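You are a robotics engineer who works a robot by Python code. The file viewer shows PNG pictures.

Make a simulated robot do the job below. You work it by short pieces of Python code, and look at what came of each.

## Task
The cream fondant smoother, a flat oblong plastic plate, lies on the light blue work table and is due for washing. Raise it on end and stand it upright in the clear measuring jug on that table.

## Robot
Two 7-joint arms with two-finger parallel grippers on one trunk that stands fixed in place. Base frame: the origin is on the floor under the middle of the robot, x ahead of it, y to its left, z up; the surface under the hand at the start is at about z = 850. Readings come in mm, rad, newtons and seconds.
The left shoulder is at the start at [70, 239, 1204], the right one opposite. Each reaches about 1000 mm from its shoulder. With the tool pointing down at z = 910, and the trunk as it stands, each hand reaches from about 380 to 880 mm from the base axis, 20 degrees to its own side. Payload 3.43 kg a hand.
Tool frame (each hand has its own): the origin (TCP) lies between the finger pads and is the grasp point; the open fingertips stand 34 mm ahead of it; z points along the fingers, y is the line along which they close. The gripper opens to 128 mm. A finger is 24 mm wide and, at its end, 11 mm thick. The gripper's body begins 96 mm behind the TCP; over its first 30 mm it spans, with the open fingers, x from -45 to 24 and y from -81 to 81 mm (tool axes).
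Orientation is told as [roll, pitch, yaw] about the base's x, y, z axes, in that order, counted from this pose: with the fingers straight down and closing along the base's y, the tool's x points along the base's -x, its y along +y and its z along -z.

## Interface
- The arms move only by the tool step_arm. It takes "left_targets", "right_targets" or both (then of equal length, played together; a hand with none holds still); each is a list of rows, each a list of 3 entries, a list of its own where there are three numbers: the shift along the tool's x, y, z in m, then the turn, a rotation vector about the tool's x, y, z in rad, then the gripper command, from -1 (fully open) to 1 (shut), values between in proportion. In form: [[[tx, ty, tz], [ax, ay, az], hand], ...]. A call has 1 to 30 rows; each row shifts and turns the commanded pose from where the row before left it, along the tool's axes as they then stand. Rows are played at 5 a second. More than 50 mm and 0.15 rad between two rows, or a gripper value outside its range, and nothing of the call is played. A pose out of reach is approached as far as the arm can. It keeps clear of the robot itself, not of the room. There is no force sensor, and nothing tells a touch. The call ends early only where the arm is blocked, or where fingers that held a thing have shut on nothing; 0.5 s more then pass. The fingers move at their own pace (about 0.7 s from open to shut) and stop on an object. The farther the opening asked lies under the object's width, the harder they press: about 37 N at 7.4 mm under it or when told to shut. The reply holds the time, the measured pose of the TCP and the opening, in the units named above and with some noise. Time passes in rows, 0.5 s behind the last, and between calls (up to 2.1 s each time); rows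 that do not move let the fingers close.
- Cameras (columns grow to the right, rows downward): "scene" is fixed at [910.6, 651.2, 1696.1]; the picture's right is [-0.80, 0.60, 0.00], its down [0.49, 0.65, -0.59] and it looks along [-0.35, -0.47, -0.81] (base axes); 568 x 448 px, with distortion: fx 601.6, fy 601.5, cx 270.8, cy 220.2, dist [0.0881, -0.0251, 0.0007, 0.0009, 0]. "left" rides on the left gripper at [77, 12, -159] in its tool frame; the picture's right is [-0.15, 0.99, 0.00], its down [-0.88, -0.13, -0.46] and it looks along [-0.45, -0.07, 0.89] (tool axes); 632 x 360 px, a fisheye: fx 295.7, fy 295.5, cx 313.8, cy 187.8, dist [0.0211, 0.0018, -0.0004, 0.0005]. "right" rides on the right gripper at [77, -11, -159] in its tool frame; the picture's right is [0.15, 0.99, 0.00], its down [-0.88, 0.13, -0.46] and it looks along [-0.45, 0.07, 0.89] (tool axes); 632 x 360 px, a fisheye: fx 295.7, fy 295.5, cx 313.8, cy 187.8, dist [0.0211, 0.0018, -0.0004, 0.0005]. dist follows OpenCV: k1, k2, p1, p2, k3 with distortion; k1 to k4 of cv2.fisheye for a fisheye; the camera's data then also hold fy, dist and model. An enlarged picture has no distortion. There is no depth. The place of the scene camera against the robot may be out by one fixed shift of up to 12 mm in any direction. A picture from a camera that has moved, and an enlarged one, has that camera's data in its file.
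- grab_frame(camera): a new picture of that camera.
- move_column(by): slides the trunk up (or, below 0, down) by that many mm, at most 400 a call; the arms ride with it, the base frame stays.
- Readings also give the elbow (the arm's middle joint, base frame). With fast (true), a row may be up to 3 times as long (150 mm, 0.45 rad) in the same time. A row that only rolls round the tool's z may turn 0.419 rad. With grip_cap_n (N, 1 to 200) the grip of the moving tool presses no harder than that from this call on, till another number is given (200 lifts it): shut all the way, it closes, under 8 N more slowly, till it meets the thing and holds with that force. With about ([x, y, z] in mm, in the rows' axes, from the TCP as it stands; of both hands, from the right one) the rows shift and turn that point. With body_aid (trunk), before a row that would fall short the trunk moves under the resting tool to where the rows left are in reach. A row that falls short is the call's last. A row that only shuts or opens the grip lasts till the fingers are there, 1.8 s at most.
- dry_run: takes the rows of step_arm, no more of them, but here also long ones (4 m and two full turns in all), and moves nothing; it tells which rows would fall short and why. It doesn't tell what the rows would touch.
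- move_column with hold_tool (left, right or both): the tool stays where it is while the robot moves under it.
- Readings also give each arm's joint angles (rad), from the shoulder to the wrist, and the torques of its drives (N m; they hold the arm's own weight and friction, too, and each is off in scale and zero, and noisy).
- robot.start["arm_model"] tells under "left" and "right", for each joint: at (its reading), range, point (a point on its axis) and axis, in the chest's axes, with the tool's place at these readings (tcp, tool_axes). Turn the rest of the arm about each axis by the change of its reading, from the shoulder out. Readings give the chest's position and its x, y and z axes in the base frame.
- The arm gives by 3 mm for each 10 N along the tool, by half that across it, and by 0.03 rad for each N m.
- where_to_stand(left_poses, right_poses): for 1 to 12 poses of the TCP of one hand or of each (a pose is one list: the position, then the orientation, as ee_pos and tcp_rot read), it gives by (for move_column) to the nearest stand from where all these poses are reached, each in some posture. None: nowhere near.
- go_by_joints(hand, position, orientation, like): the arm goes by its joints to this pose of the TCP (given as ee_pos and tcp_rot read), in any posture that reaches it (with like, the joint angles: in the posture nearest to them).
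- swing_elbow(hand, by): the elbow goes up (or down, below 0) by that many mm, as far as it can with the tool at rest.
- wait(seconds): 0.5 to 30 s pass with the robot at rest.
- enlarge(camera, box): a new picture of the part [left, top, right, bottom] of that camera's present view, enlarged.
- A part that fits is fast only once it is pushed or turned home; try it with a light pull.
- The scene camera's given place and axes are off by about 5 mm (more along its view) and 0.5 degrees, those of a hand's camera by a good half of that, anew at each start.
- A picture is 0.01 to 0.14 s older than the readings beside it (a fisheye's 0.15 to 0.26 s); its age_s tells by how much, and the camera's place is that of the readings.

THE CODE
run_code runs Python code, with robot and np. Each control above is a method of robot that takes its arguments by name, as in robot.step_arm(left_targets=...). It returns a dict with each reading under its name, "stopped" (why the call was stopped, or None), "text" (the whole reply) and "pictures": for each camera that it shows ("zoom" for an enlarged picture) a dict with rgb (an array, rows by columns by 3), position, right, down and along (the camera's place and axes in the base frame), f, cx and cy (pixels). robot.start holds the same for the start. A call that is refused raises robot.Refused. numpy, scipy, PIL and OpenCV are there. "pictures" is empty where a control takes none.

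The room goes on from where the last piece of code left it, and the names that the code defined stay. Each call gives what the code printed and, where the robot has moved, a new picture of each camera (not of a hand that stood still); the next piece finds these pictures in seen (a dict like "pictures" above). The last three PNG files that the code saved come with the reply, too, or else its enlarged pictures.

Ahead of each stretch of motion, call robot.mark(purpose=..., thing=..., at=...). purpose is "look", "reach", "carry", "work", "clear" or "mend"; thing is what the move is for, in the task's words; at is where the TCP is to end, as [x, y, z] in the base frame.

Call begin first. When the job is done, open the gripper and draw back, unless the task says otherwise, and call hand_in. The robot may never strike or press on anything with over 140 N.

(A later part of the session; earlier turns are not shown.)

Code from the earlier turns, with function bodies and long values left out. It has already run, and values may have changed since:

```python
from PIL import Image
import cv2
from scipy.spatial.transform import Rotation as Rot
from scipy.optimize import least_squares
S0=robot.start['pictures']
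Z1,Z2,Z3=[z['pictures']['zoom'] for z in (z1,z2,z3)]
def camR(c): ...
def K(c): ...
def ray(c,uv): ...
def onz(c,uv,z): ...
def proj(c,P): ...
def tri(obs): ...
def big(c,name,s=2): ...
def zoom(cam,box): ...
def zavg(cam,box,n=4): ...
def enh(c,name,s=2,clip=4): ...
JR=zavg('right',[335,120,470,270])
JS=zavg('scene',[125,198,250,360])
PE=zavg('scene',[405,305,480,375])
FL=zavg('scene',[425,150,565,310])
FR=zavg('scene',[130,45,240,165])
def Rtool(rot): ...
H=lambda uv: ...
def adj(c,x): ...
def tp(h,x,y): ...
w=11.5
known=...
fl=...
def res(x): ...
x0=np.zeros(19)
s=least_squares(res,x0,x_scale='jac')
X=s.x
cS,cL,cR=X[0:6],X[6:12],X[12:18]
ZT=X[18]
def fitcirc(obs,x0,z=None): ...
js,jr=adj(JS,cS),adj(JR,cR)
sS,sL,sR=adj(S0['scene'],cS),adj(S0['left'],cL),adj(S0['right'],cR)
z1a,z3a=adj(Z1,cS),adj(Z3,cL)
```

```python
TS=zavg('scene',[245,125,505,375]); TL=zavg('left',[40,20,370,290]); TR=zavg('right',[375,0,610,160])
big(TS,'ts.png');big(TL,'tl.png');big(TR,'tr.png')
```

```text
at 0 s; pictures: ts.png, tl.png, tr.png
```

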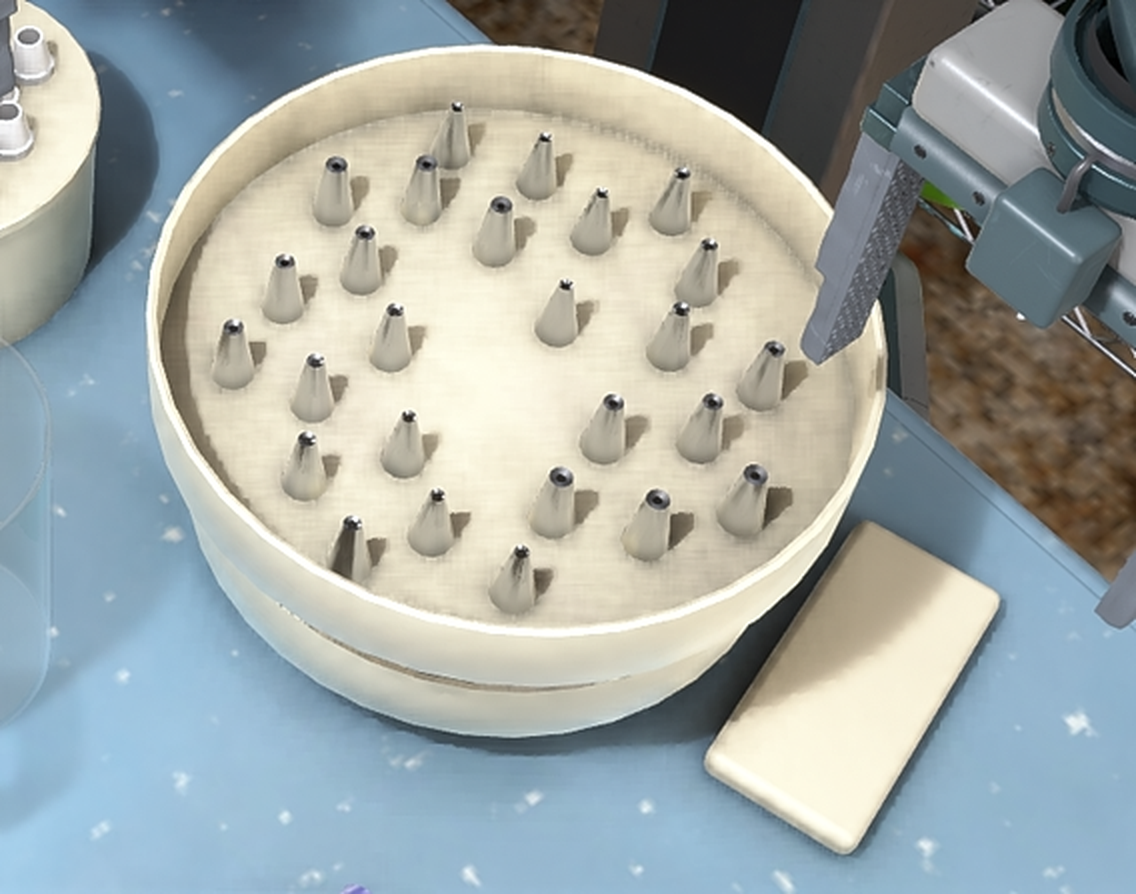

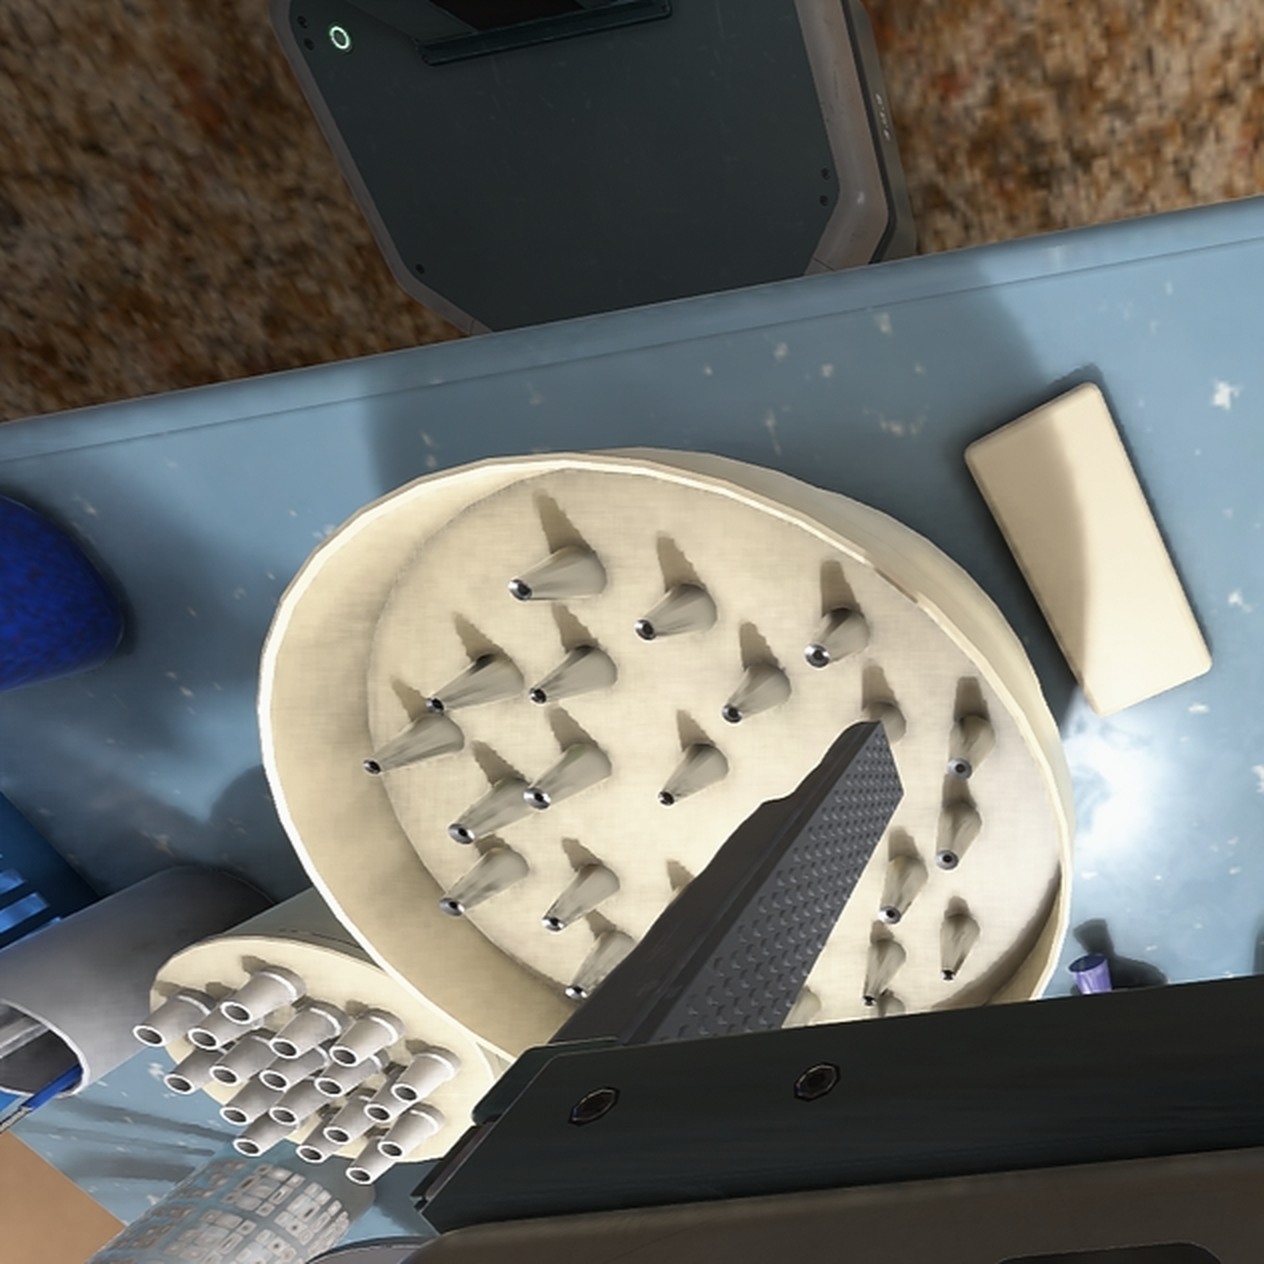

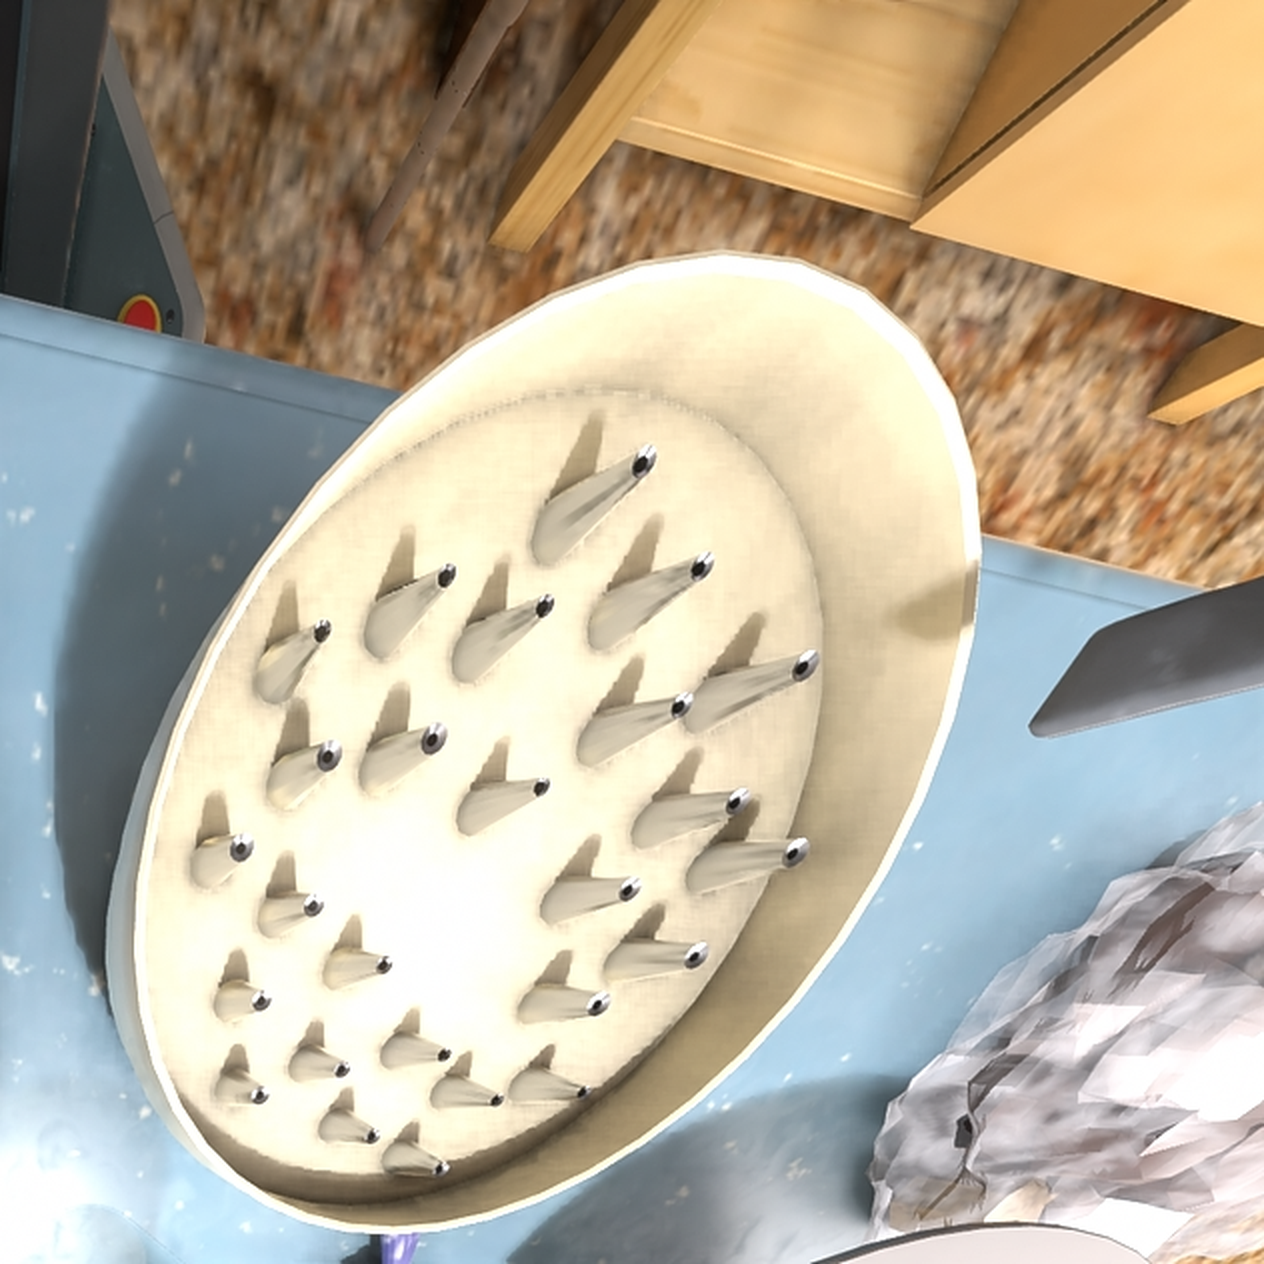

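```python
ts,tl,tr=adj(TS,cS),adj(TL,cL),adj(TR,cR)
obs=[(ts,[H(p) for p in [(146,315),(170,215),(250,118),(360,63),(490,44),(620,65),(740,120),(820,195),(886,375),(850,485),(740,582),(620,628),(520,636),(400,615),(280,548),(185,440)]]),
(tl,[H(p) for p in [(258,715),(275,615),(350,520),(480,460),(560,453),(720,480),(860,555),(960,645),(1040,760),(1071,870),(1045,990),(300,865),(420,1000)]]),
(tr,[H(p) for p in [(720,251),(860,288),(950,395),(981,540),(945,740),(860,920),(720,1095),(560,1200),(400,1234),(250,1195),(150,1060),(135,900),(190,700),(310,490),(460,355),(600,277)]])]
print(fitcirc(obs,[480,280,135,950]))
print('dark rim mark',tri([(ts,H((881,372))),(tl,H((895,581))),(tr,H((972,592)))]))
xx=fitcirc(obs,[480,280,135,950])[0]
for c,pts in obs: print(np.array([np.linalg.norm(onz(c,uv,xx[3])[:2]-xx[:2])-xx[2] for uv in pts]).round(1))
print('base',fitcirc([(ts,[H(p) for p in [(205,560),(280,655),(400,720),(520,737),(620,718),(700,675)]]),(tl,[H(p) for p in [(830,490),(900,528),(970,590),(1030,675)]])],[480,300,130],ZT))
# gripper outline from scene pictures (left hand): intersect with planes x=const
fla,fra=adj(FL,cS),adj(FR,cS)
def onplane(c,uv,p0,n):
    d=ray(c,uv);return c['position']+d*((np.array(p0)-c['position'])@n)/(d@n)
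for h,c,pts in (('left',fla,[(457,429),(429,400),(463,293),(452,274),(470,210),(525,68),(580,100),(890,817),(925,843),(1002,755),(1018,762)]),('right',fra,[(692,810),(724,833),(706,680),(712,675),(675,350),(622,315)])):
    p=np.array(robot.start[h+'_ee_pos']);R=Rtool(robot.start[h+'_tcp_rot'])
    for uv in pts: print(h,uv,(R.T@(onplane(c,H(uv),p+R@[-12,0,0],R[:,0])-p)).round(1))
h='right';c=fra;p=np.array(robot.start[h+'_ee_pos']);R=Rtool(robot.start[h+'_tcp_rot'])
for uv in [(667,349),(618,305),(655,235)]: print(h,uv,(R.T@(onplane(c,H(uv),p+R@[-15,0,0],R[:,0])-p)).round(1))
for uv in [(545,252),(533,155)]: print(h,uv,(R.T@(onplane(c,H(uv),p+R@[-24,0,0],R[:,0])-p)).round(1))
h='left';c=fla;p=np.array(robot.start[h+'_ee_pos']);R=Rtool(robot.start[h+'_tcp_rot'])
for uv in [(690,275),(808,372),(745,170),(868,268)]: print(h,uv,(R.T@(onplane(c,H(uv),p+R@[-45,0,0],R[:,0])-p)).round(1))
print('table edge',onz(tl,H((0,422)),ZT),onz(tl,H((1263,197)),ZT))
```

```text
(array([485.731, 309.275, 149.351, 995.528]), np.float64(3.7670964505602456))
dark rim mark (array([387.776, 420.487, 994.427]), [0.6, 0.4, 0.4])
[-0.1 -0.6 -0.5 -0.5  0.3  0.   1.1  0.3  1.  -0.2 -2.5 -0.9  0.2  0.9 -1.2 -2. ]
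[-0.3  0.1  0.   1.2  1.2  1.3 -0.7 -1.9 -0.6  1.1  0.6  0.4 -2.1]
[ 0.1 -0.5 -1.  -1.1 -1.9 -0.8  3.8  3.3 -0.5  0.1  1.4  1.2 -0.5  1.2 -0.5 -0.1]
base (array([481.227, 304.053, 127.733]), np.float64(5.309669566529493))
left (457, 429) [-12.  -65.   33.1]
left (429, 400) [-12.  -74.5  31.8]
left (463, 293) [-12.  -76.1  -8.3]
left (452, 274) [-12.  -80.4 -11. ]
left (470, 210) [-12.  -81.8 -33. ]
left (525, 68) [-12.  -81.2 -81.4]
left (580, 100) [-12.  -66.7 -84.5]
left (890, 817) [-12.   65.   34.4]
left (925, 843) [-12.  74.  33.]
left (1002, 755) [-12.   76.3  -8.6]
left (1018, 762) [-12.   79.7 -10.3]
right (692, 810) [-12.   67.6  32.5]
right (724, 833) [-12.   78.4  28.8]
right (706, 680) [-12.   79.  -10.1]
right (712, 675) [-12.   81.4 -13.3]
right (675, 350) [-12.   82.7 -86. ]
right (622, 315) [-12.   66.8 -81.6]
right (667, 349) [-15.   85.9 -90.1]
right (618, 305) [-15.   71.7 -88.8]
right (655, 235) [ -15.    86.7 -113. ]
right (545, 252) [ -24.    67.7 -101.3]
right (533, 155) [ -24.    68.7 -120.5]
left (690, 275) [ -45.   -14.7 -103.4]
left (808, 372) [ -45.    14.7 -103.3]
left (745, 170) [ -45.   -13.6 -136.4]
left (868, 268) [ -45.    15.5 -136.3]
table edge [276.5   -26.011 846.98 ] [278.87  572.771 846.98 ]
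at 0 s; pictures: none, as the robot has not moved
```

```python
# rounded-box fit of the plate from both silhouettes
PS=zavg('scene',[405,262,505,372]); PL=zavg('left',[245,25,370,170])
def contour(c,seed):
    im=c['rgb'].astype(float); m=((im[...,0]-im[...,2])>-2).astype(np.uint8)
    m=cv2.morphologyEx(m,cv2.MORPH_OPEN,np.ones((5,5),np.uint8))
    n,lab=cv2.connectedComponents(m); s=proj(c,seed)[0].astype(int)
    cs,_=cv2.findContours((lab==lab[s[1],s[0]]).astype(np.uint8),cv2.RETR_EXTERNAL,cv2.CHAIN_APPROX_NONE)
    return max(cs,key=len)[:,0].astype(float)
from scipy.spatial import ConvexHull
ii=np.arange(400)+.5;ph=np.arccos(1-2*ii/400);tt=np.pi*(1+5**.5)*ii
SP=np.c_[np.cos(tt)*np.sin(ph),np.sin(tt)*np.sin(ph),np.cos(ph)]
SG=np.array([[a,b,c] for a in(-1,1) for b in(-1,1) for c in(-1,1)])
def rbox(L,W,T,r): return (SG[:,None]*(np.array([L,W,T])/2-r)+r*SP[None]).reshape(-1,3)
def hulld(uv,pts):
    e=ConvexHull(uv).equations; return (pts@e[:,:2].T+e[:,2]).max(1)
ps,pl=adj(PS,cS),adj(PL,cL)
cts=[(c,contour(c,[417,481,858])[::4]) for c in (ps,pl)]
def plate_pts(x): return Rot.from_euler('z',x[3]).apply(rbox(*x[4:8]))+x[:3]
f=lambda x:np.concatenate([hulld(proj(c,plate_pts(x)),p) for c,p in cts])
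s=least_squares(f,[417,481,853,.287,150,70,12,4],loss='soft_l1',x_scale=[1,1,1,.01,1,1,1,1]);PX=s.x;print(PX,np.median(np.abs(s.fun)))
ims=[]
for c,p in cts:
    im=c['rgb'].copy();uv=proj(c,plate_pts(PX));cv2.polylines(im,[uv[ConvexHull(uv).vertices].round().astype(np.int32)],True,(255,0,0),1);ims.append(cv2.copyMakeBorder(im,0,632-im.shape[0],0,0,0))
Image.fromarray(np.hstack(ims)).save('fit.png')
for uv in [(522,65),(500,140),(490,120),(545,240),(475,180),(560,30)]:
    print(uv,[onz(sS,uv,z).round() for z in (0,150,500,900)])
RK=zavg('scene',[440,0,568,260]);big(RK,'rk.png')
```

```text
[417.015 479.049 855.521   0.288 149.877  72.32   17.731   7.809] 0.7408771085640069
(522, 65) [array([-1167.,  -343.,     0.]), array([-984., -255.,  150.]), array([-558.,  -50.,  500.]), array([-71., 184., 900.])]
(500, 140) [array([-764., -110.,    0.]), array([-617.,  -42.,  150.]), array([-274.,  115.,  500.]), array([119., 294., 900.])]
(490, 120) [array([-816., -204.,    0.]), array([-665., -129.,  150.]), array([-311.,   48.,  500.]), array([ 94., 250., 900.])]
(545, 240) [array([-525.,  286.,    0.]), array([-399.,  319.,  150.]), array([-105.,  394.,  500.]), array([231., 481., 900.])]
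(475, 180) [array([-540.,  -31.,    0.]), array([-413.,   30.,  150.]), array([-116.,  171.,  500.]), array([224., 332., 900.])]
(560, 30) [array([-1475.,  -396.,     0.]), array([-1265.,  -303.,   150.]), array([-776.,  -87.,  500.]), array([-216.,  160.,  900.])]
at 0 s; pictures: fit.png, rk.png
```

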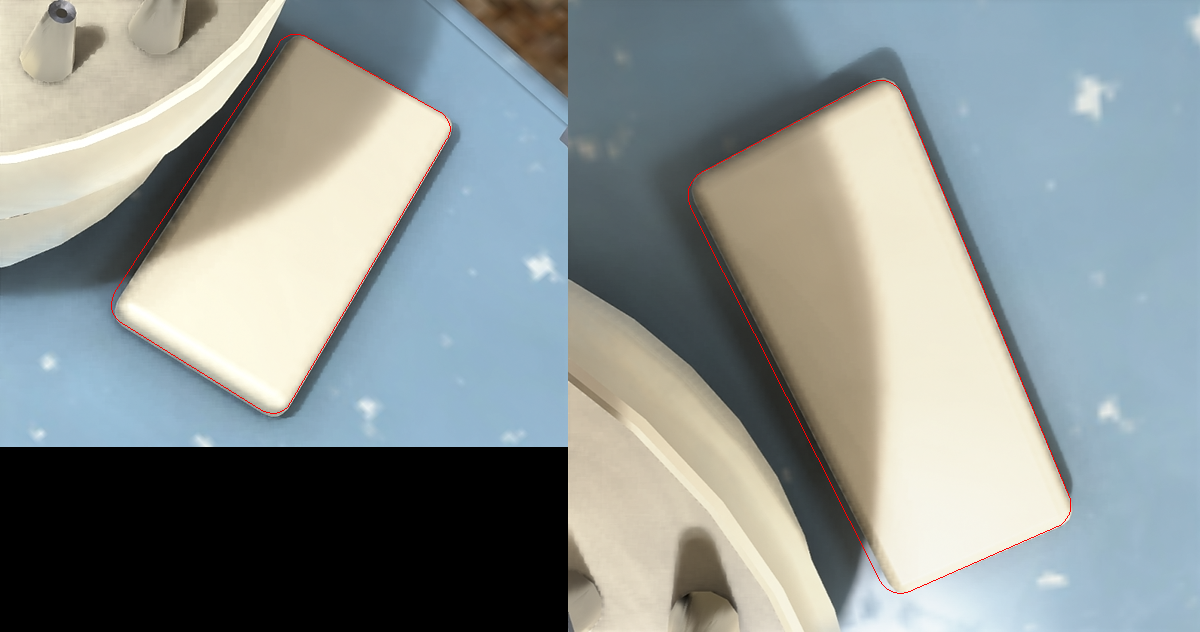

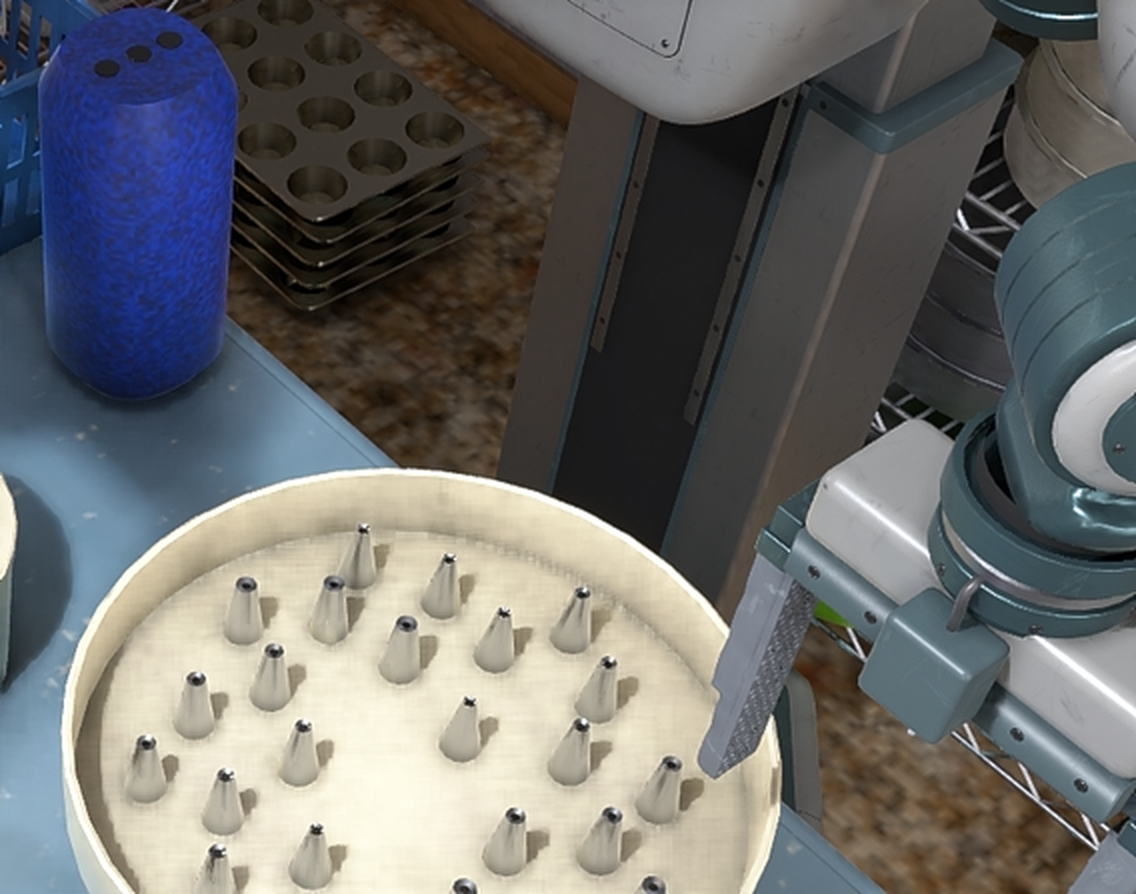

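```python
def contour(c,seed,th=8):
    im=c['rgb'].astype(float); m=(((im[...,0]-im[...,2])>th)&(im[...,0]>70)).astype(np.uint8)
    m=cv2.morphologyEx(m,cv2.MORPH_OPEN,np.ones((5,5),np.uint8))
    n,lab=cv2.connectedComponents(m); s=proj(c,seed)[0].astype(int)
    cs,_=cv2.findContours((lab==lab[s[1],s[0]]).astype(np.uint8),cv2.RETR_EXTERNAL,cv2.CHAIN_APPROX_NONE)
    return max(cs,key=len)[:,0].astype(float)
cts=[(c,contour(c,[417,481,858])[::4]) for c in (ps,pl)]
f=lambda x:np.concatenate([hulld(proj(c,plate_pts(x)),p)+1 for c,p in cts])
s=least_squares(f,[417,481,853,.287,150,70,12,4],loss='soft_l1',x_scale=[1,1,1,.01,1,1,1,1]);PX=s.x;print(PX,np.median(np.abs(s.fun)))
AM=robot.start['arm_model'];CP=np.array(robot.start['chest position']);CA=np.array(robot.start['chest axes']).T
def fk(h,q,dz=0):
    m=AM[h];R=np.eye(3);t=np.zeros(3);pts=[]
    for i in range(7):
        p=np.array(m['point'][i]);a=np.array(m['axis'][i]);a=a/np.linalg.norm(a)
        pts.append(R@p+t)
        Ri=cv2.Rodrigues(a*(q[i]-m['at'][i]))[0]
        t=R@(p-Ri@p)+t;R=R@Ri
    o=CP+[0,0,dz]
    return CA@(R@m['tcp']+t)+o,CA@R@np.array(m['tool_axes']).T,np.array(pts)@CA.T+o
def ik(h,p,R,q0,dz=0,wq=.02):
    lo,hi=np.array(AM[h]['range']).T;q0=np.clip(q0,lo+1e-3,hi-1e-3)
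    def r(q):
        a,B,_=fk(h,q,dz);return np.r_[(a-p)/100,Rot.from_matrix(B@R.T).as_rotvec()*2,wq*(q-q0)]
    s=least_squares(r,q0,bounds=(lo,hi));return s.x,np.linalg.norm(s.fun[:6])*100
qL=np.array(robot.start['left_joint angles']);qR=np.array(robot.start['right_joint angles'])
print(fk('left',qL)[0],fk('left',qL)[2])
YAW=PX[3];U=np.array([np.cos(YAW),np.sin(YAW),0]);V=np.array([-U[1],U[0],0]);E=PX[:3]-U*PX[4]/2
for th in (50,60,70,78):
    t=np.radians(th);rot=[0,-t,YAW];R=Rtool(rot)
    tip=E+U*28;tip[2]=ZT+2+12*np.sin(t);p=tip-34*R[:,2]
    print(th,p.round(1),robot.where_to_stand(left_poses=[list(map(float,[*p,*rot]))])['text'])
    for dz in (0,120,240):
        q,e=ik('left',p,R,qL,dz);print('  ',dz,q,round(e,1),fk('left',q,dz)[2][[3,5]].round().tolist())
for yw in (-1.2,-.8,-.4,0,.4,.8,1.2):
    for dz in (0,120,240):
        o=[]
        for z in (1010,1210):
            q,e=ik('left',np.array([726,224,z]),Rtool([0,np.radians(20),yw]),qL,dz);o+=[q.round(2),round(e,1)]
        print(yw,dz,*o)
```

```text
[416.698 480.057 855.766   0.29  149.654  70.223  16.918   6.727] 0.45137560370943675
[ 425.523  483.726 1081.744] [[  70.868  163.976 1204.267]
 [  70.899  240.077 1204.284]
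 [  93.088  365.934 1190.079]
 [ 174.031  655.855 1170.899]
 [ 267.746  618.19  1220.624]
 [ 425.115  483.38  1317.752]
 [ 425.261  483.428 1262.75 ]]
50 [346.9 459.2 880. ] by: 100.0
   0 [ 0.612  1.739 -1.697  2.513 -0.526 -0.953  2.1  ] 40.4 [[45.0, 668.0, 1235.0], [172.0, 456.0, 1004.0]]
   120 [ 0.041  1.439 -1.249  2.39  -0.522 -1.221  2.026] 0.1 [[85.0, 661.0, 1238.0], [174.0, 407.0, 1032.0]]
   240 [-0.084  1.208 -1.163  2.06  -0.648 -1.095  2.066] 0.1 [[69.0, 630.0, 1264.0], [174.0, 407.0, 1032.0]]
60 [343.6 458.2 876.4] by: 100.0
   0 [ 0.224  1.611 -1.51   2.513 -0.836 -1.302  2.193] 28.0 [[76.0, 669.0, 1190.0], [142.0, 426.0, 965.0]]
   120 [ 0.011  1.369 -1.325  2.322 -0.788 -1.339  2.121] 0.1 [[80.0, 653.0, 1208.0], [148.0, 400.0, 994.0]]
   240 [ 0.034  1.158 -1.397  1.97  -0.88  -1.259  2.247] 0.1 [[84.0, 620.0, 1243.0], [148.0, 400.0, 995.0]]
70 [341.2 457.5 871.9] by: 100.0
   0 [ 0.083  1.51  -1.437  2.513 -0.97  -1.508  2.138] 7.5 [[80.0, 666.0, 1146.0], [127.0, 400.0, 943.0]]
   120 [ 0.042  1.294 -1.439  2.223 -1.004 -1.468  2.203] 0.1 [[82.0, 643.0, 1176.0], [129.0, 394.0, 953.0]]
   240 [ 0.141  1.084 -1.604  1.848 -1.032 -1.448  2.382] 0.1 [[102.0, 603.0, 1217.0], [129.0, 394.0, 953.0]]
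78 [340.  457.2 867.8] by: 0.0
   0 [ 0.045  1.441 -1.441  2.462 -1.102 -1.605  2.132] 0.1 [[79.0, 661.0, 1117.0], [119.0, 391.0, 917.0]]
   120 [ 0.095  1.23  -1.544  2.124 -1.138 -1.583  2.262] 0.1 [[88.0, 633.0, 1151.0], [119.0, 391.0, 917.0]]
   240 [ 0.218  1.009 -1.753  1.73  -1.101 -1.61   2.473] 0.1 [[120.0, 586.0, 1194.0], [119.0, 391.0, 917.0]]
-1.2 0 [ 1.53  0.33 -1.39  1.08  1.29 -2.01 -0.51] 0.1 [ 1.98  0.23 -1.82  0.84  1.75 -2.01 -0.68] 0.2
-1.2 120 [ 1.33  0.31 -1.32  1.05  1.11 -1.91 -0.53] 0.1 [ 1.72  0.32 -1.55  1.04  1.48 -2.01 -0.53] 0.1
-1.2 240 [ 1.19  0.25 -1.37  0.87  1.03 -1.71 -0.58] 0.1 [ 1.43  0.33 -1.31  1.09  1.18 -2.01 -0.52] 0.1
-0.8 0 [ 1.56  0.3  -1.44  0.92  1.42 -2.01 -0.2 ] 0.1 [ 2.01  0.13 -2.09  0.61  2.03 -2.01 -0.45] 0.4
-0.8 120 [ 1.32  0.27 -1.26  0.88  1.15 -1.94 -0.24] 0.1 [ 1.74  0.28 -1.63  0.87  1.63 -2.01 -0.23] 0.1
-0.8 240 [ 1.2   0.18 -1.3   0.66  1.07 -1.74 -0.34] 0.2 [ 1.46  0.29 -1.34  0.92  1.3  -2.01 -0.21] 0.1
-0.4 0 [ 1.56  0.28 -1.43  0.8   1.51 -2.01  0.12] 0.1 [ 2.03  0.04 -2.57  0.41  2.53 -2.01 -0.24] 2.3
-0.4 120 [ 1.32  0.24 -1.18  0.75  1.19 -1.96  0.06] 0.1 [ 1.75  0.26 -1.68  0.73  1.76 -2.01  0.08] 0.2
-0.4 240 [ 1.22  0.12 -1.22  0.45  1.11 -1.73 -0.1 ] 0.3 [ 1.47  0.28 -1.32  0.8   1.38 -2.01  0.11] 0.1
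0 0 [ 1.53  0.3  -1.34  0.75  1.55 -2.01  0.48] 0.1 [ 2.02  0.08 -2.57  0.4   2.65 -2.01  0.16] 5.5
0 120 [ 1.31  0.25 -1.1   0.7   1.23 -1.95  0.4 ] 0.1 [ 1.73  0.28 -1.61  0.68  1.81 -2.01  0.45] 0.2
0 240 [ 1.23  0.12 -1.14  0.34  1.16 -1.71  0.2 ] 0.5 [ 1.44  0.29 -1.22  0.76  1.41 -2.01  0.47] 0.1
0.4 0 [ 1.47  0.35 -1.15  0.81  1.5  -2.01  0.89] 0.1 [ 1.99  0.16 -2.27  0.42  2.5  -2.01  0.62] 1.5
0.4 120 [ 1.27  0.31 -1.01  0.76  1.28 -1.92  0.8 ] 0.1 [ 1.66  0.34 -1.39  0.74  1.75 -2.01  0.89] 0.1
0.4 240 [ 1.19  0.2  -1.05  0.47  1.22 -1.71  0.61] 0.2 [ 1.37  0.33 -1.03  0.81  1.37 -2.01  0.87] 0.1
0.8 0 [ 1.36  0.39 -0.9   0.94  1.4  -2.01  1.33] 0.1 [ 1.87  0.34 -1.55  0.63  1.99 -2.01  1.24] 0.2
0.8 120 [ 1.21  0.38 -0.92  0.9   1.32 -1.85  1.23] 0.1 [ 1.55  0.41 -1.1   0.88  1.61 -2.01  1.35] 0.1
0.8 240 [ 1.11  0.31 -0.96  0.68  1.25 -1.67  1.07] 0.1 [ 1.3   0.39 -0.9   0.94  1.37 -1.96  1.3 ] 0.1
1.2 0 [ 1.29  0.46 -0.82  1.1   1.4  -1.92  1.77] 0.0 [ 1.73  0.43 -1.13  0.86  1.72 -2.01  1.78] 0.1
1.2 120 [ 1.13  0.45 -0.84  1.07  1.31 -1.77  1.68] 0.0 [ 1.42  0.44 -0.84  1.06  1.46 -2.01  1.81] 0.0
1.2 240 [ 1.02  0.39 -0.87  0.9   1.24 -1.59  1.52] 0.1 [ 1.23  0.46 -0.83  1.11  1.37 -1.88  1.75] 0.0
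at 0 s; pictures: scene
```

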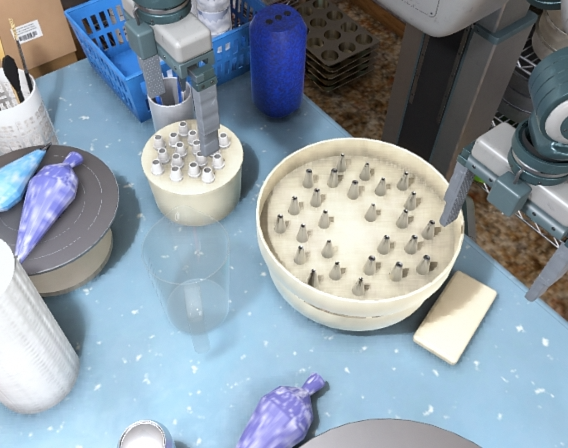

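```python
from scipy.spatial.transform import Slerp
from math import comb
G=lambda o:float(np.clip(1-2*o/128,-1,1))
def bez(P,s):
    n=len(P)-1;return sum(comb(n,i)*s**i*(1-s)**(n-i)*np.array(P[i],float) for i in range(n+1))
def ease(n,a=.25):
    t=(np.arange(n)+.5)/n;v=np.minimum(1,np.minimum(t,1-t)/a);return np.cumsum(v)/v.sum()
def rint(A,B,s): return A@Rot.from_rotvec(s*Rot.from_matrix(A.T@B).as_rotvec()).as_matrix()
def rows(p,R,path):
    out=[]
    for q,Q,g in path:
        out.append([(R.T@(q-p)/1000).tolist(),Rot.from_matrix(R.T@Q).as_rotvec().tolist(),float(g)]);p,R=q,Q
    return out
def rmax(r): return round(max(np.linalg.norm(a[0]) for a in r)*1000,1),round(max(np.linalg.norm(a[1]) for a in r),3)
def fingers(o):
    zs=np.r_[np.linspace(34,-8,12),np.linspace(-11,-96,18)];t=np.interp(-zs,[-34,8,11,33,96],[11,12,16,18,19])
    return np.array([[x,s*(o/2+k*b),z] for z,b in zip(zs,t) for x in(-12,0,12) for s in(-1,1) for k in(0,1)])
def gpts(o):
    b=[[x,y,z] for x in(-45,24) for y in np.linspace(-81,81,7) for z in(-96,-126,-170)]
    c=[[x,y,z] for x in(50,105) for y in(-20,45) for z in(-135,-200)]
    return np.vstack([fingers(o),b,c])
def dcyl(P,c,r,zt):
    a=np.linalg.norm(P[:,:2]-c,axis=1)-r;b=P[:,2]-zt
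    return (np.hypot(np.maximum(a,0),np.maximum(b,0))+np.minimum(np.maximum(a,b),0)).min()
def dtab(P):
    a=277-P[:,0];b=P[:,2]-ZT
    return (np.hypot(np.maximum(a,0),np.maximum(b,0))+np.minimum(np.maximum(a,b),0)).min()
TC=np.array([485.7,309.3]);JC=np.array([726.,224.])
TH=np.radians(77);Rg=Rtool([0,-TH,YAW])
tip=E+U*26;tip[2]=ZT+2+12*np.sin(TH);pg=tip-34*Rg[:,2]
ppre=pg-35*U+[0,0,48]
PLT=(plate_pts(PX)[::40]-pg)@Rg
PLT=np.vstack([PLT,(np.array([PX[:3]+U*a+V*b+[0,0,c] for a in np.linspace(-70,70,9) for b in(-35,35) for c in(-6,6)])-pg)@Rg])
def check(path,q,dz,held=False,o=None):
    for p,R,g in path:
        P=gpts(70 if held else (1-g)*64)
        if held:P=np.vstack([P,PLT])
        P=P@R.T+p;q,e=ik('left',p,R,q,dz)
        print(p.round(),'tray %.0f tab %.0f jug %.0f'%(dcyl(P,TC,151,996),dtab(P),dcyl(P,JC,72,1019)),q.round(2),round(e,1),fk('left',q,dz)[2][3].round())
    return q
p0=np.array(robot.start['left_ee_pos']);R0=Rtool(robot.start['left_tcp_rot'])
def reach_path(p0,R0): return [(bez([p0,[375,492,1030],[315,470,965],ppre],s),rint(R0,Rg,s),G(128-36*min(1,s*1.5))) for s in ease(14)]
DZ=200
q,_=ik('left',p0,R0,qL,DZ);q=check(reach_path(p0,R0)+[(pg,Rg,G(92))],q,DZ);print(rmax(rows(p0,R0,reach_path(p0,R0))))
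Rf=Rtool([0,np.pi/2-TH,YAW]);ph=np.array([735,227,1210.])
p1=pg+V*25+[0,0,50]
carry=[(bez([p1,p1+V*50+U*20+[0,0,130],[480,540,1200],[680,310,1235],ph],s),rint(Rg,Rf,np.clip((s-.1)/.9,0,1)),1) for s in ease(22)]
q=check([(p1,Rg,1)]+carry+[(ph-[0,0,k],Rf,1) for k in (60,120,200)],q,DZ,True);print(rmax(rows(p1,Rg,carry)))
for uv in [(1057,590),(1100,470),(1180,355),(1260,317),(1100,616),(1200,560)]:
    print('turntable',[onz(sR,H(uv),z).round() for z in (950,1000)])
for uv in [(610,893),(700,850),(800,838),(900,853),(975,893)]:
    print('turntable',[onz(sS,H(uv),z).round() for z in (950,1000)])
print('bag',onz(sL,H((975,300)),ZT),onz(sL,H((1000,155)),ZT))
```

```text
[ 426.  486. 1076.] tray 46 tab 195 jug 272 [ 0.61  1.43 -0.8   2.12  1.37 -1.46  0.65] 0.0 [ 136.  661. 1351.]
[ 420.  487. 1070.] tray 39 tab 188 jug 276 [ 0.57  1.48 -0.82  2.17  1.32 -1.37  0.69] 0.0 [ 124.  665. 1364.]
[ 409.  487. 1060.] tray 27 tab 176 jug 283 [ 0.52  1.55 -0.86  2.24  1.2  -1.21  0.78] 0.0 [ 106.  668. 1386.]
[ 393.  486. 1045.] tray 11 tab 160 jug 292 [ 0.46  1.63 -0.96  2.33  0.97 -1.02  0.97] 0.0 [  89.  669. 1411.]
[ 378.  484. 1029.] tray -3 tab 144 jug 302 [ 0.41  1.67 -1.09  2.4   0.63 -0.91  1.22] 0.0 [  80.  669. 1422.]
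[ 364.  481. 1014.] tray -9 tab 128 jug 310 [ 0.37  1.67 -1.22  2.44  0.23 -0.89  1.51] 0.0 [  77.  669. 1419.]
[350. 477. 997.] tray -3 tab 113 jug 319 [ 0.3   1.63 -1.34  2.45 -0.15 -0.96  1.77] 0.0 [  80.  670. 1402.]
[338. 473. 981.] tray 3 tab 99 jug 326 [ 0.22  1.57 -1.42  2.43 -0.46 -1.08  1.96] 0.0 [  83.  668. 1374.]
[327. 467. 965.] tray 7 tab 86 jug 332 [ 0.14  1.49 -1.47  2.38 -0.71 -1.22  2.08] 0.0 [  84.  664. 1337.]
[318. 461. 950.] tray 9 tab 74 jug 336 [ 0.08  1.39 -1.5   2.3  -0.9  -1.36  2.16] 0.0 [  82.  656. 1296.]
[311. 455. 935.] tray 10 tab 63 jug 338 [ 0.03  1.29 -1.52  2.2  -1.05 -1.48  2.22] 0.0 [  77.  643. 1256.]
[307. 450. 924.] tray 10 tab 55 jug 339 [ 0.    1.22 -1.52  2.13 -1.13 -1.55  2.26] 0.0 [  73.  632. 1228.]
[305. 448. 918.] tray 9 tab 51 jug 339 [-0.01  1.18 -1.52  2.08 -1.18 -1.6   2.28] 0.0 [  71.  624. 1212.]
[305. 447. 916.] tray 9 tab 50 jug 339 [-0.01  1.17 -1.52  2.06 -1.2  -1.61  2.28] 0.0 [  70.  622. 1207.]
[338. 457. 868.] tray -10 tab 2 jug 314 [ 0.04  1.1  -1.5   1.89 -1.15 -1.52  2.35] 0.0 [  83.  606. 1180.]
(np.float64(21.7), np.float64(0.13))
[331. 481. 918.] tray 22 tab 52 jug 286 [ 0.03  1.23 -1.5   2.02 -1.15 -1.53  2.35] 0.0 [  79.  632. 1229.]
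[331. 482. 921.] tray 23 tab 55 jug 287 [ 0.03  1.23 -1.5   2.03 -1.15 -1.53  2.35] 0.0 [  79.  633. 1231.]
[332. 485. 930.] tray 26 tab 63 jug 289 [ 0.03  1.25 -1.49  2.05 -1.15 -1.53  2.35] 0.0 [  79.  637. 1240.]
[334. 490. 944.] tray 29 tab 78 jug 292 [ 0.04  1.29 -1.49  2.09 -1.14 -1.53  2.35] 0.0 [  79.  642. 1254.]
[339. 497. 965.] tray 32 tab 93 jug 293 [ 0.05  1.34 -1.48  2.14 -1.13 -1.52  2.34] 0.0 [  80.  649. 1273.]
[349. 503. 991.] tray 32 tab 112 jug 292 [ 0.08  1.42 -1.46  2.23 -1.04 -1.45  2.31] 0.0 [  82.  659. 1310.]
[ 365.  507. 1022.] tray 30 tab 131 jug 287 [ 0.13  1.53 -1.41  2.35 -0.86 -1.33  2.25] 0.0 [  82.  667. 1357.]
[ 385.  506. 1053.] tray 37 tab 146 jug 276 [ 0.2   1.63 -1.33  2.44 -0.63 -1.2   2.15] 0.0 [  80.  670. 1398.]
[ 410.  501. 1081.] tray 45 tab 161 jug 260 [ 0.28  1.68 -1.2   2.49 -0.31 -1.1   2.  ] 0.0 [  78.  669. 1424.]
[ 438.  491. 1108.] tray 52 tab 174 jug 240 [ 0.36  1.68 -1.03  2.5   0.08 -1.06  1.76] 0.0 [  80.  669. 1428.]
[ 468.  477. 1132.] tray 58 tab 185 jug 215 [ 0.48  1.6  -0.88  2.47  0.48 -1.13  1.5 ] 0.0 [  95.  669. 1403.]
[ 501.  458. 1154.] tray 61 tab 195 jug 187 [ 0.64  1.46 -0.8   2.4   0.78 -1.32  1.29] 0.0 [ 133.  663. 1360.]
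[ 534.  435. 1172.] tray 66 tab 203 jug 155 [ 0.81  1.29 -0.78  2.3   0.95 -1.53  1.18] 0.0 [ 190.  645. 1323.]
[ 568.  408. 1188.] tray 72 tab 209 jug 122 [ 0.96  1.13 -0.8   2.16  1.06 -1.7   1.12] 0.0 [ 252.  617. 1304.]
[ 601.  379. 1200.] tray 79 tab 213 jug 88 [ 1.07  0.98 -0.83  2.01  1.13 -1.82  1.09] 0.0 [ 309.  582. 1299.]
[ 633.  348. 1209.] tray 86 tab 216 jug 59 [ 1.16  0.84 -0.86  1.84  1.17 -1.91  1.06] 0.0 [ 357.  543. 1301.]
[ 663.  316. 1214.] tray 89 tab 216 jug 45 [ 1.23  0.72 -0.89  1.65  1.21 -1.97  1.03] 0.0 [ 398.  502. 1308.]
[ 690.  285. 1216.] tray 92 tab 215 jug 43 [ 1.28  0.6  -0.92  1.44  1.23 -2.    0.98] 0.0 [ 431.  459. 1319.]
[ 709.  262. 1216.] tray 95 tab 213 jug 41 [ 1.34  0.51 -0.96  1.27  1.27 -2.01  0.94] 0.0 [ 452.  426. 1333.]
[ 722.  245. 1214.] tray 97 tab 210 jug 38 [ 1.38  0.44 -1.    1.12  1.3  -2.01  0.89] 0.0 [ 466.  399. 1345.]
[ 730.  235. 1212.] tray 98 tab 209 jug 37 [ 1.4   0.4  -1.03  1.01  1.32 -2.01  0.85] 0.0 [ 474.  379. 1354.]
[ 734.  229. 1211.] tray 99 tab 207 jug 35 [ 1.42  0.37 -1.05  0.94  1.33 -2.01  0.83] 0.0 [ 479.  367. 1359.]
[ 735.  227. 1210.] tray 99 tab 207 jug 35 [ 1.43  0.36 -1.05  0.92  1.34 -2.01  0.82] 0.0 [ 480.  363. 1361.]
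[ 735.  227. 1150.] tray 77 tab 147 jug -25 [ 1.35  0.36 -1.07  0.92  1.31 -1.93  0.8 ] 0.0 [ 475.  365. 1328.]
[ 735.  227. 1090.] tray 77 tab 87 jug -50 [ 1.28  0.35 -1.09  0.89  1.28 -1.84  0.77] 0.0 [ 470.  361. 1299.]
[ 735.  227. 1010.] tray 71 tab 7 jug -50 [ 1.2   0.31 -1.12  0.78  1.23 -1.71  0.69] 0.0 [ 464.  344. 1266.]
(np.float64(46.1), np.float64(0.105))
turntable [array([931., 615., 950.]), array([ 878.,  539., 1000.])]
turntable [array([773., 564., 950.]), array([ 743.,  495., 1000.])]
turntable [array([647., 600., 950.]), array([ 635.,  526., 1000.])]
turntable [array([586., 717., 950.]), array([ 583.,  626., 1000.])]
turntable [array([984., 738., 950.]), array([ 923.,  645., 1000.])]
turntable [array([898., 892., 950.]), array([ 850.,  776., 1000.])]
turntable [array([746., 512., 950.]), array([ 757.,  521., 1000.])]
turntable [array([686., 525., 950.]), array([ 700.,  534., 1000.])]
turntable [array([632., 556., 950.]), array([ 650.,  562., 1000.])]
turntable [array([589., 598., 950.]), array([ 610.,  602., 1000.])]
turntable [array([571., 640., 950.]), array([ 593.,  641., 1000.])]
bag [519.59  742.161 846.98 ] [407.642 759.003 846.98 ]
at 0 s; pictures: none, as the robot has not moved
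```

```python
print('tray max radius by height',[(z,round(max(np.linalg.norm(onz(tl,H(p),z)[:2]-TC) for p in [(830,490),(900,528),(970,590),(1030,675)]))) for z in (847,875,900,925)])
ppre=pg-48*U+4*V+[0,0,48]
def reach_path(p0,R0): return [(bez([p0,[372,512,1052],[292,490,985],ppre],s),rint(R0,Rg,s),G(128-40*min(1,s*2))) for s in ease(14)]
robot.mark(purpose='reach',thing='fondant smoother',at=pg.round(1).tolist())
r=robot.move_column(by=200,hold_tool='left');print(r['text'])
def pose(r,h='left'): return np.array(r[h+'_ee_pos']),Rtool(r[h+'_tcp_rot'])
p0,R0=pose(r);pr,Rr=pose(r,'right');DZ=r['chest position'][2]-CP[2]
path=reach_path(p0,R0);check(path,np.array(r['left_joint angles']),DZ)
prk=np.array([590,-70,pr[2]])
LR=rows(p0,R0,path);RR=rows(pr,Rr,[(pr+s*(prk-pr),Rr,-1) for s in ease(14)])
print(rmax(LR),rmax(RR),robot.dry_run(left_targets=LR,right_targets=RR)['text'])
```

```text
tray max radius by height [(847, 131), (875, 135), (900, 140), (925, 145)]
t: 3.5
left_ee_pos: [428.0, 486.0, 1078.9]
left_tcp_rot: [0.0, 0.003, 0.0]
left_opening: 128.1
left_joint angles: [0.588, 1.421, -0.744, 2.119, 1.384, -1.508, 0.646]
left_joint torques: [8.69, 14.11, 5.76, 2.62, 0.24, -0.17, 0.11]
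left_elbow: [139.2, 661.8, 1344.8]
right_ee_pos: [643.5, 102.6, 1340.6]
right_tcp_rot: [-0.002, 0.002, -0.001]
right_opening: 127.9
right_joint angles: [1.642, -0.077, -1.138, 1.124, 1.445, -1.986, 1.192]
right_joint torques: [28.58, 0.08, 8.68, 0.19, -0.23, -0.16, -0.14]
right_elbow: [491.4, -178.6, 1447.9]
trunk travel left (down, up): [-884.0, 56.0]
chest position: [4.7, 3.3, 1402.0]
chest axes: [[1.0, 0.0, -0.0036], [0.0, 1.0, -0.0024], [0.0036, 0.0024, 1.0]]
[ 426.  487. 1078.] tray 47 tab 196 jug 273 [ 0.57  1.43 -0.75  2.12  1.37 -1.48  0.65] 0.0 [ 135.  661. 1348.]
[ 419.  490. 1074.] tray 43 tab 192 jug 279 [ 0.54  1.49 -0.77  2.17  1.33 -1.37  0.68] 0.0 [ 120.  665. 1365.]
[ 407.  493. 1067.] tray 34 tab 183 jug 289 [ 0.49  1.58 -0.82  2.24  1.23 -1.2   0.76] 0.0 [ 100.  669. 1395.]
[ 389.  496. 1056.] tray 22 tab 171 jug 303 [ 0.44  1.68 -0.94  2.33  1.01 -0.99  0.94] 0.0 [  80.  669. 1429.]
[ 372.  497. 1043.] tray 16 tab 158 jug 317 [ 0.43  1.73 -1.1   2.4   0.67 -0.85  1.2 ] 0.0 [  68.  668. 1446.]
[ 355.  496. 1029.] tray 15 tab 144 jug 329 [ 0.43  1.74 -1.28  2.45  0.25 -0.82  1.5 ] 0.0 [  61.  668. 1445.]
[ 339.  492. 1013.] tray 22 tab 129 jug 340 [ 0.41  1.71 -1.45  2.47 -0.16 -0.9   1.79] 0.0 [  63.  669. 1431.]
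[324. 487. 996.] tray 26 tab 115 jug 348 [ 0.34  1.65 -1.56  2.45 -0.51 -1.04  2.01] 0.0 [  71.  670. 1402.]
[312. 480. 979.] tray 28 tab 99 jug 353 [ 0.26  1.55 -1.63  2.4  -0.76 -1.22  2.14] 0.0 [  80.  668. 1362.]
[302. 472. 960.] tray 29 tab 84 jug 356 [ 0.19  1.44 -1.67  2.32 -0.94 -1.39  2.22] 0.0 [  85.  660. 1315.]
[295. 462. 941.] tray 28 tab 69 jug 357 [ 0.13  1.32 -1.68  2.22 -1.07 -1.53  2.26] 0.0 [  86.  647. 1266.]
[292. 454. 927.] tray 25 tab 58 jug 355 [ 0.1   1.24 -1.68  2.14 -1.14 -1.62  2.29] 0.0 [  85.  634. 1232.]
[291. 448. 919.] tray 23 tab 52 jug 354 [ 0.09  1.19 -1.68  2.08 -1.18 -1.67  2.31] 0.0 [  85.  625. 1213.]
[291. 447. 916.] tray 22 tab 50 jug 353 [ 0.09  1.17 -1.68  2.06 -1.2  -1.69  2.31] 0.0 [  84.  622. 1206.]
(np.float64(22.9), np.float64(0.13)) (np.float64(17.1), np.float64(0.0)) every row is in reach
at 4 s; pictures: scene, right
```

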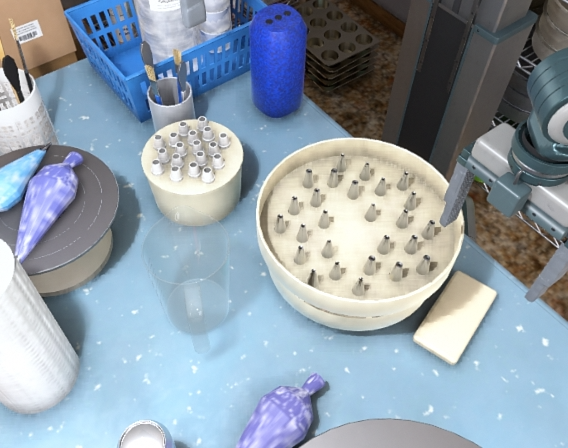

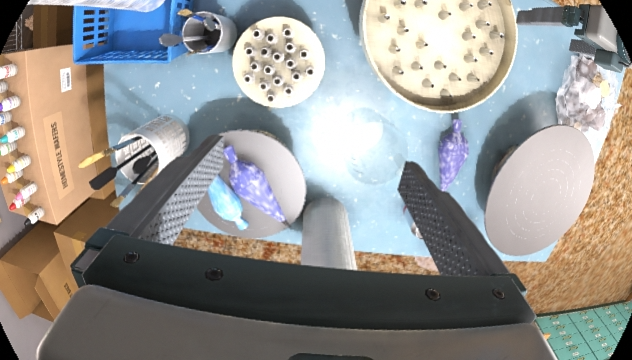

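```python
JR2=zavg('right',[290,90,440,275])
robot.mark(purpose='reach',thing='fondant smoother',at=pg.round(1).tolist())
prk=np.array([pr[0],-75,pr[2]]);RR=rows(pr,Rr,[(pr+s*(prk-pr),Rr,-1) for s in ease(14)])
d=robot.dry_run(left_targets=LR,right_targets=RR)['text'];print(d)
assert 'every row is in reach' in d
r=robot.step_arm(left_targets=LR,right_targets=RR);print(r['text'],r['stopped']);print(ppre,-TH,YAW)
A1=zavg('left',[200,80,440,260]);A2=zavg('scene',[410,200,568,370])
def overlay(c,sets,name,s=2):
    im=cv2.resize(c['rgb'],None,fx=s,fy=s,interpolation=cv2.INTER_CUBIC)
    for P in sets:
        uv=(proj(c,P)+.5)*s-.5;cv2.polylines(im,[uv[ConvexHull(uv).vertices].round().astype(np.int32)],True,(255,0,0),1,cv2.LINE_AA)
    Image.fromarray(im).save(name)
def circ(c,r,z):
    a=np.linspace(0,2*np.pi,90);return np.c_[c[0]+r*np.cos(a),c[1]+r*np.sin(a),a*0+z]
overlay(adj(JR2,cR),[circ(JC,60,1018),circ(JC,48,851)],'j2.png')
overlay(A1,[plate_pts(PX)],'a1.png');overlay(adj(A2,cS),[plate_pts(PX)],'a2.png')
```

```text
every row is in reach
t: 7.7
left_ee_pos: [292.2, 446.8, 916.1]
left_tcp_rot: [-0.009, -1.347, 0.299]
left_opening: 88.4
left_joint angles: [0.143, 1.168, -1.756, 2.066, -1.189, -1.717, 2.323]
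left_joint torques: [0.92, 14.19, 0.14, 7.92, -0.54, -0.81, 0.07]
left_elbow: [91.9, 618.1, 1204.6]
right_ee_pos: [641.3, -77.5, 1341.6]
right_tcp_rot: [-0.002, 0.002, -0.001]
right_opening: 127.9
right_joint angles: [1.792, 0.365, -1.438, 1.466, 1.758, -1.799, 1.138]
right_joint torques: [27.57, -0.87, 10.0, -2.43, -0.25, -0.11, -0.14]
right_elbow: [468.8, -361.7, 1496.8]
left joints allow a turn about the tool's z of: [5.411, -0.698]
right joints allow a turn about the tool's z of: [1.92, -4.014]
trunk travel left (down, up): [-884.0, 56.0]
chest position: [4.4, 1.7, 1402.8]
chest axes: [[1.0, 0.0, -0.0029], [0.0, 1.0, -0.0012], [0.0029, 0.0012, 1.0]] None
[291.026 446.727 916.321] -1.3439035240356338 0.29001759845970104
at 8 s; pictures: scene, right, left, j2.png, a1.png, a2.png
```

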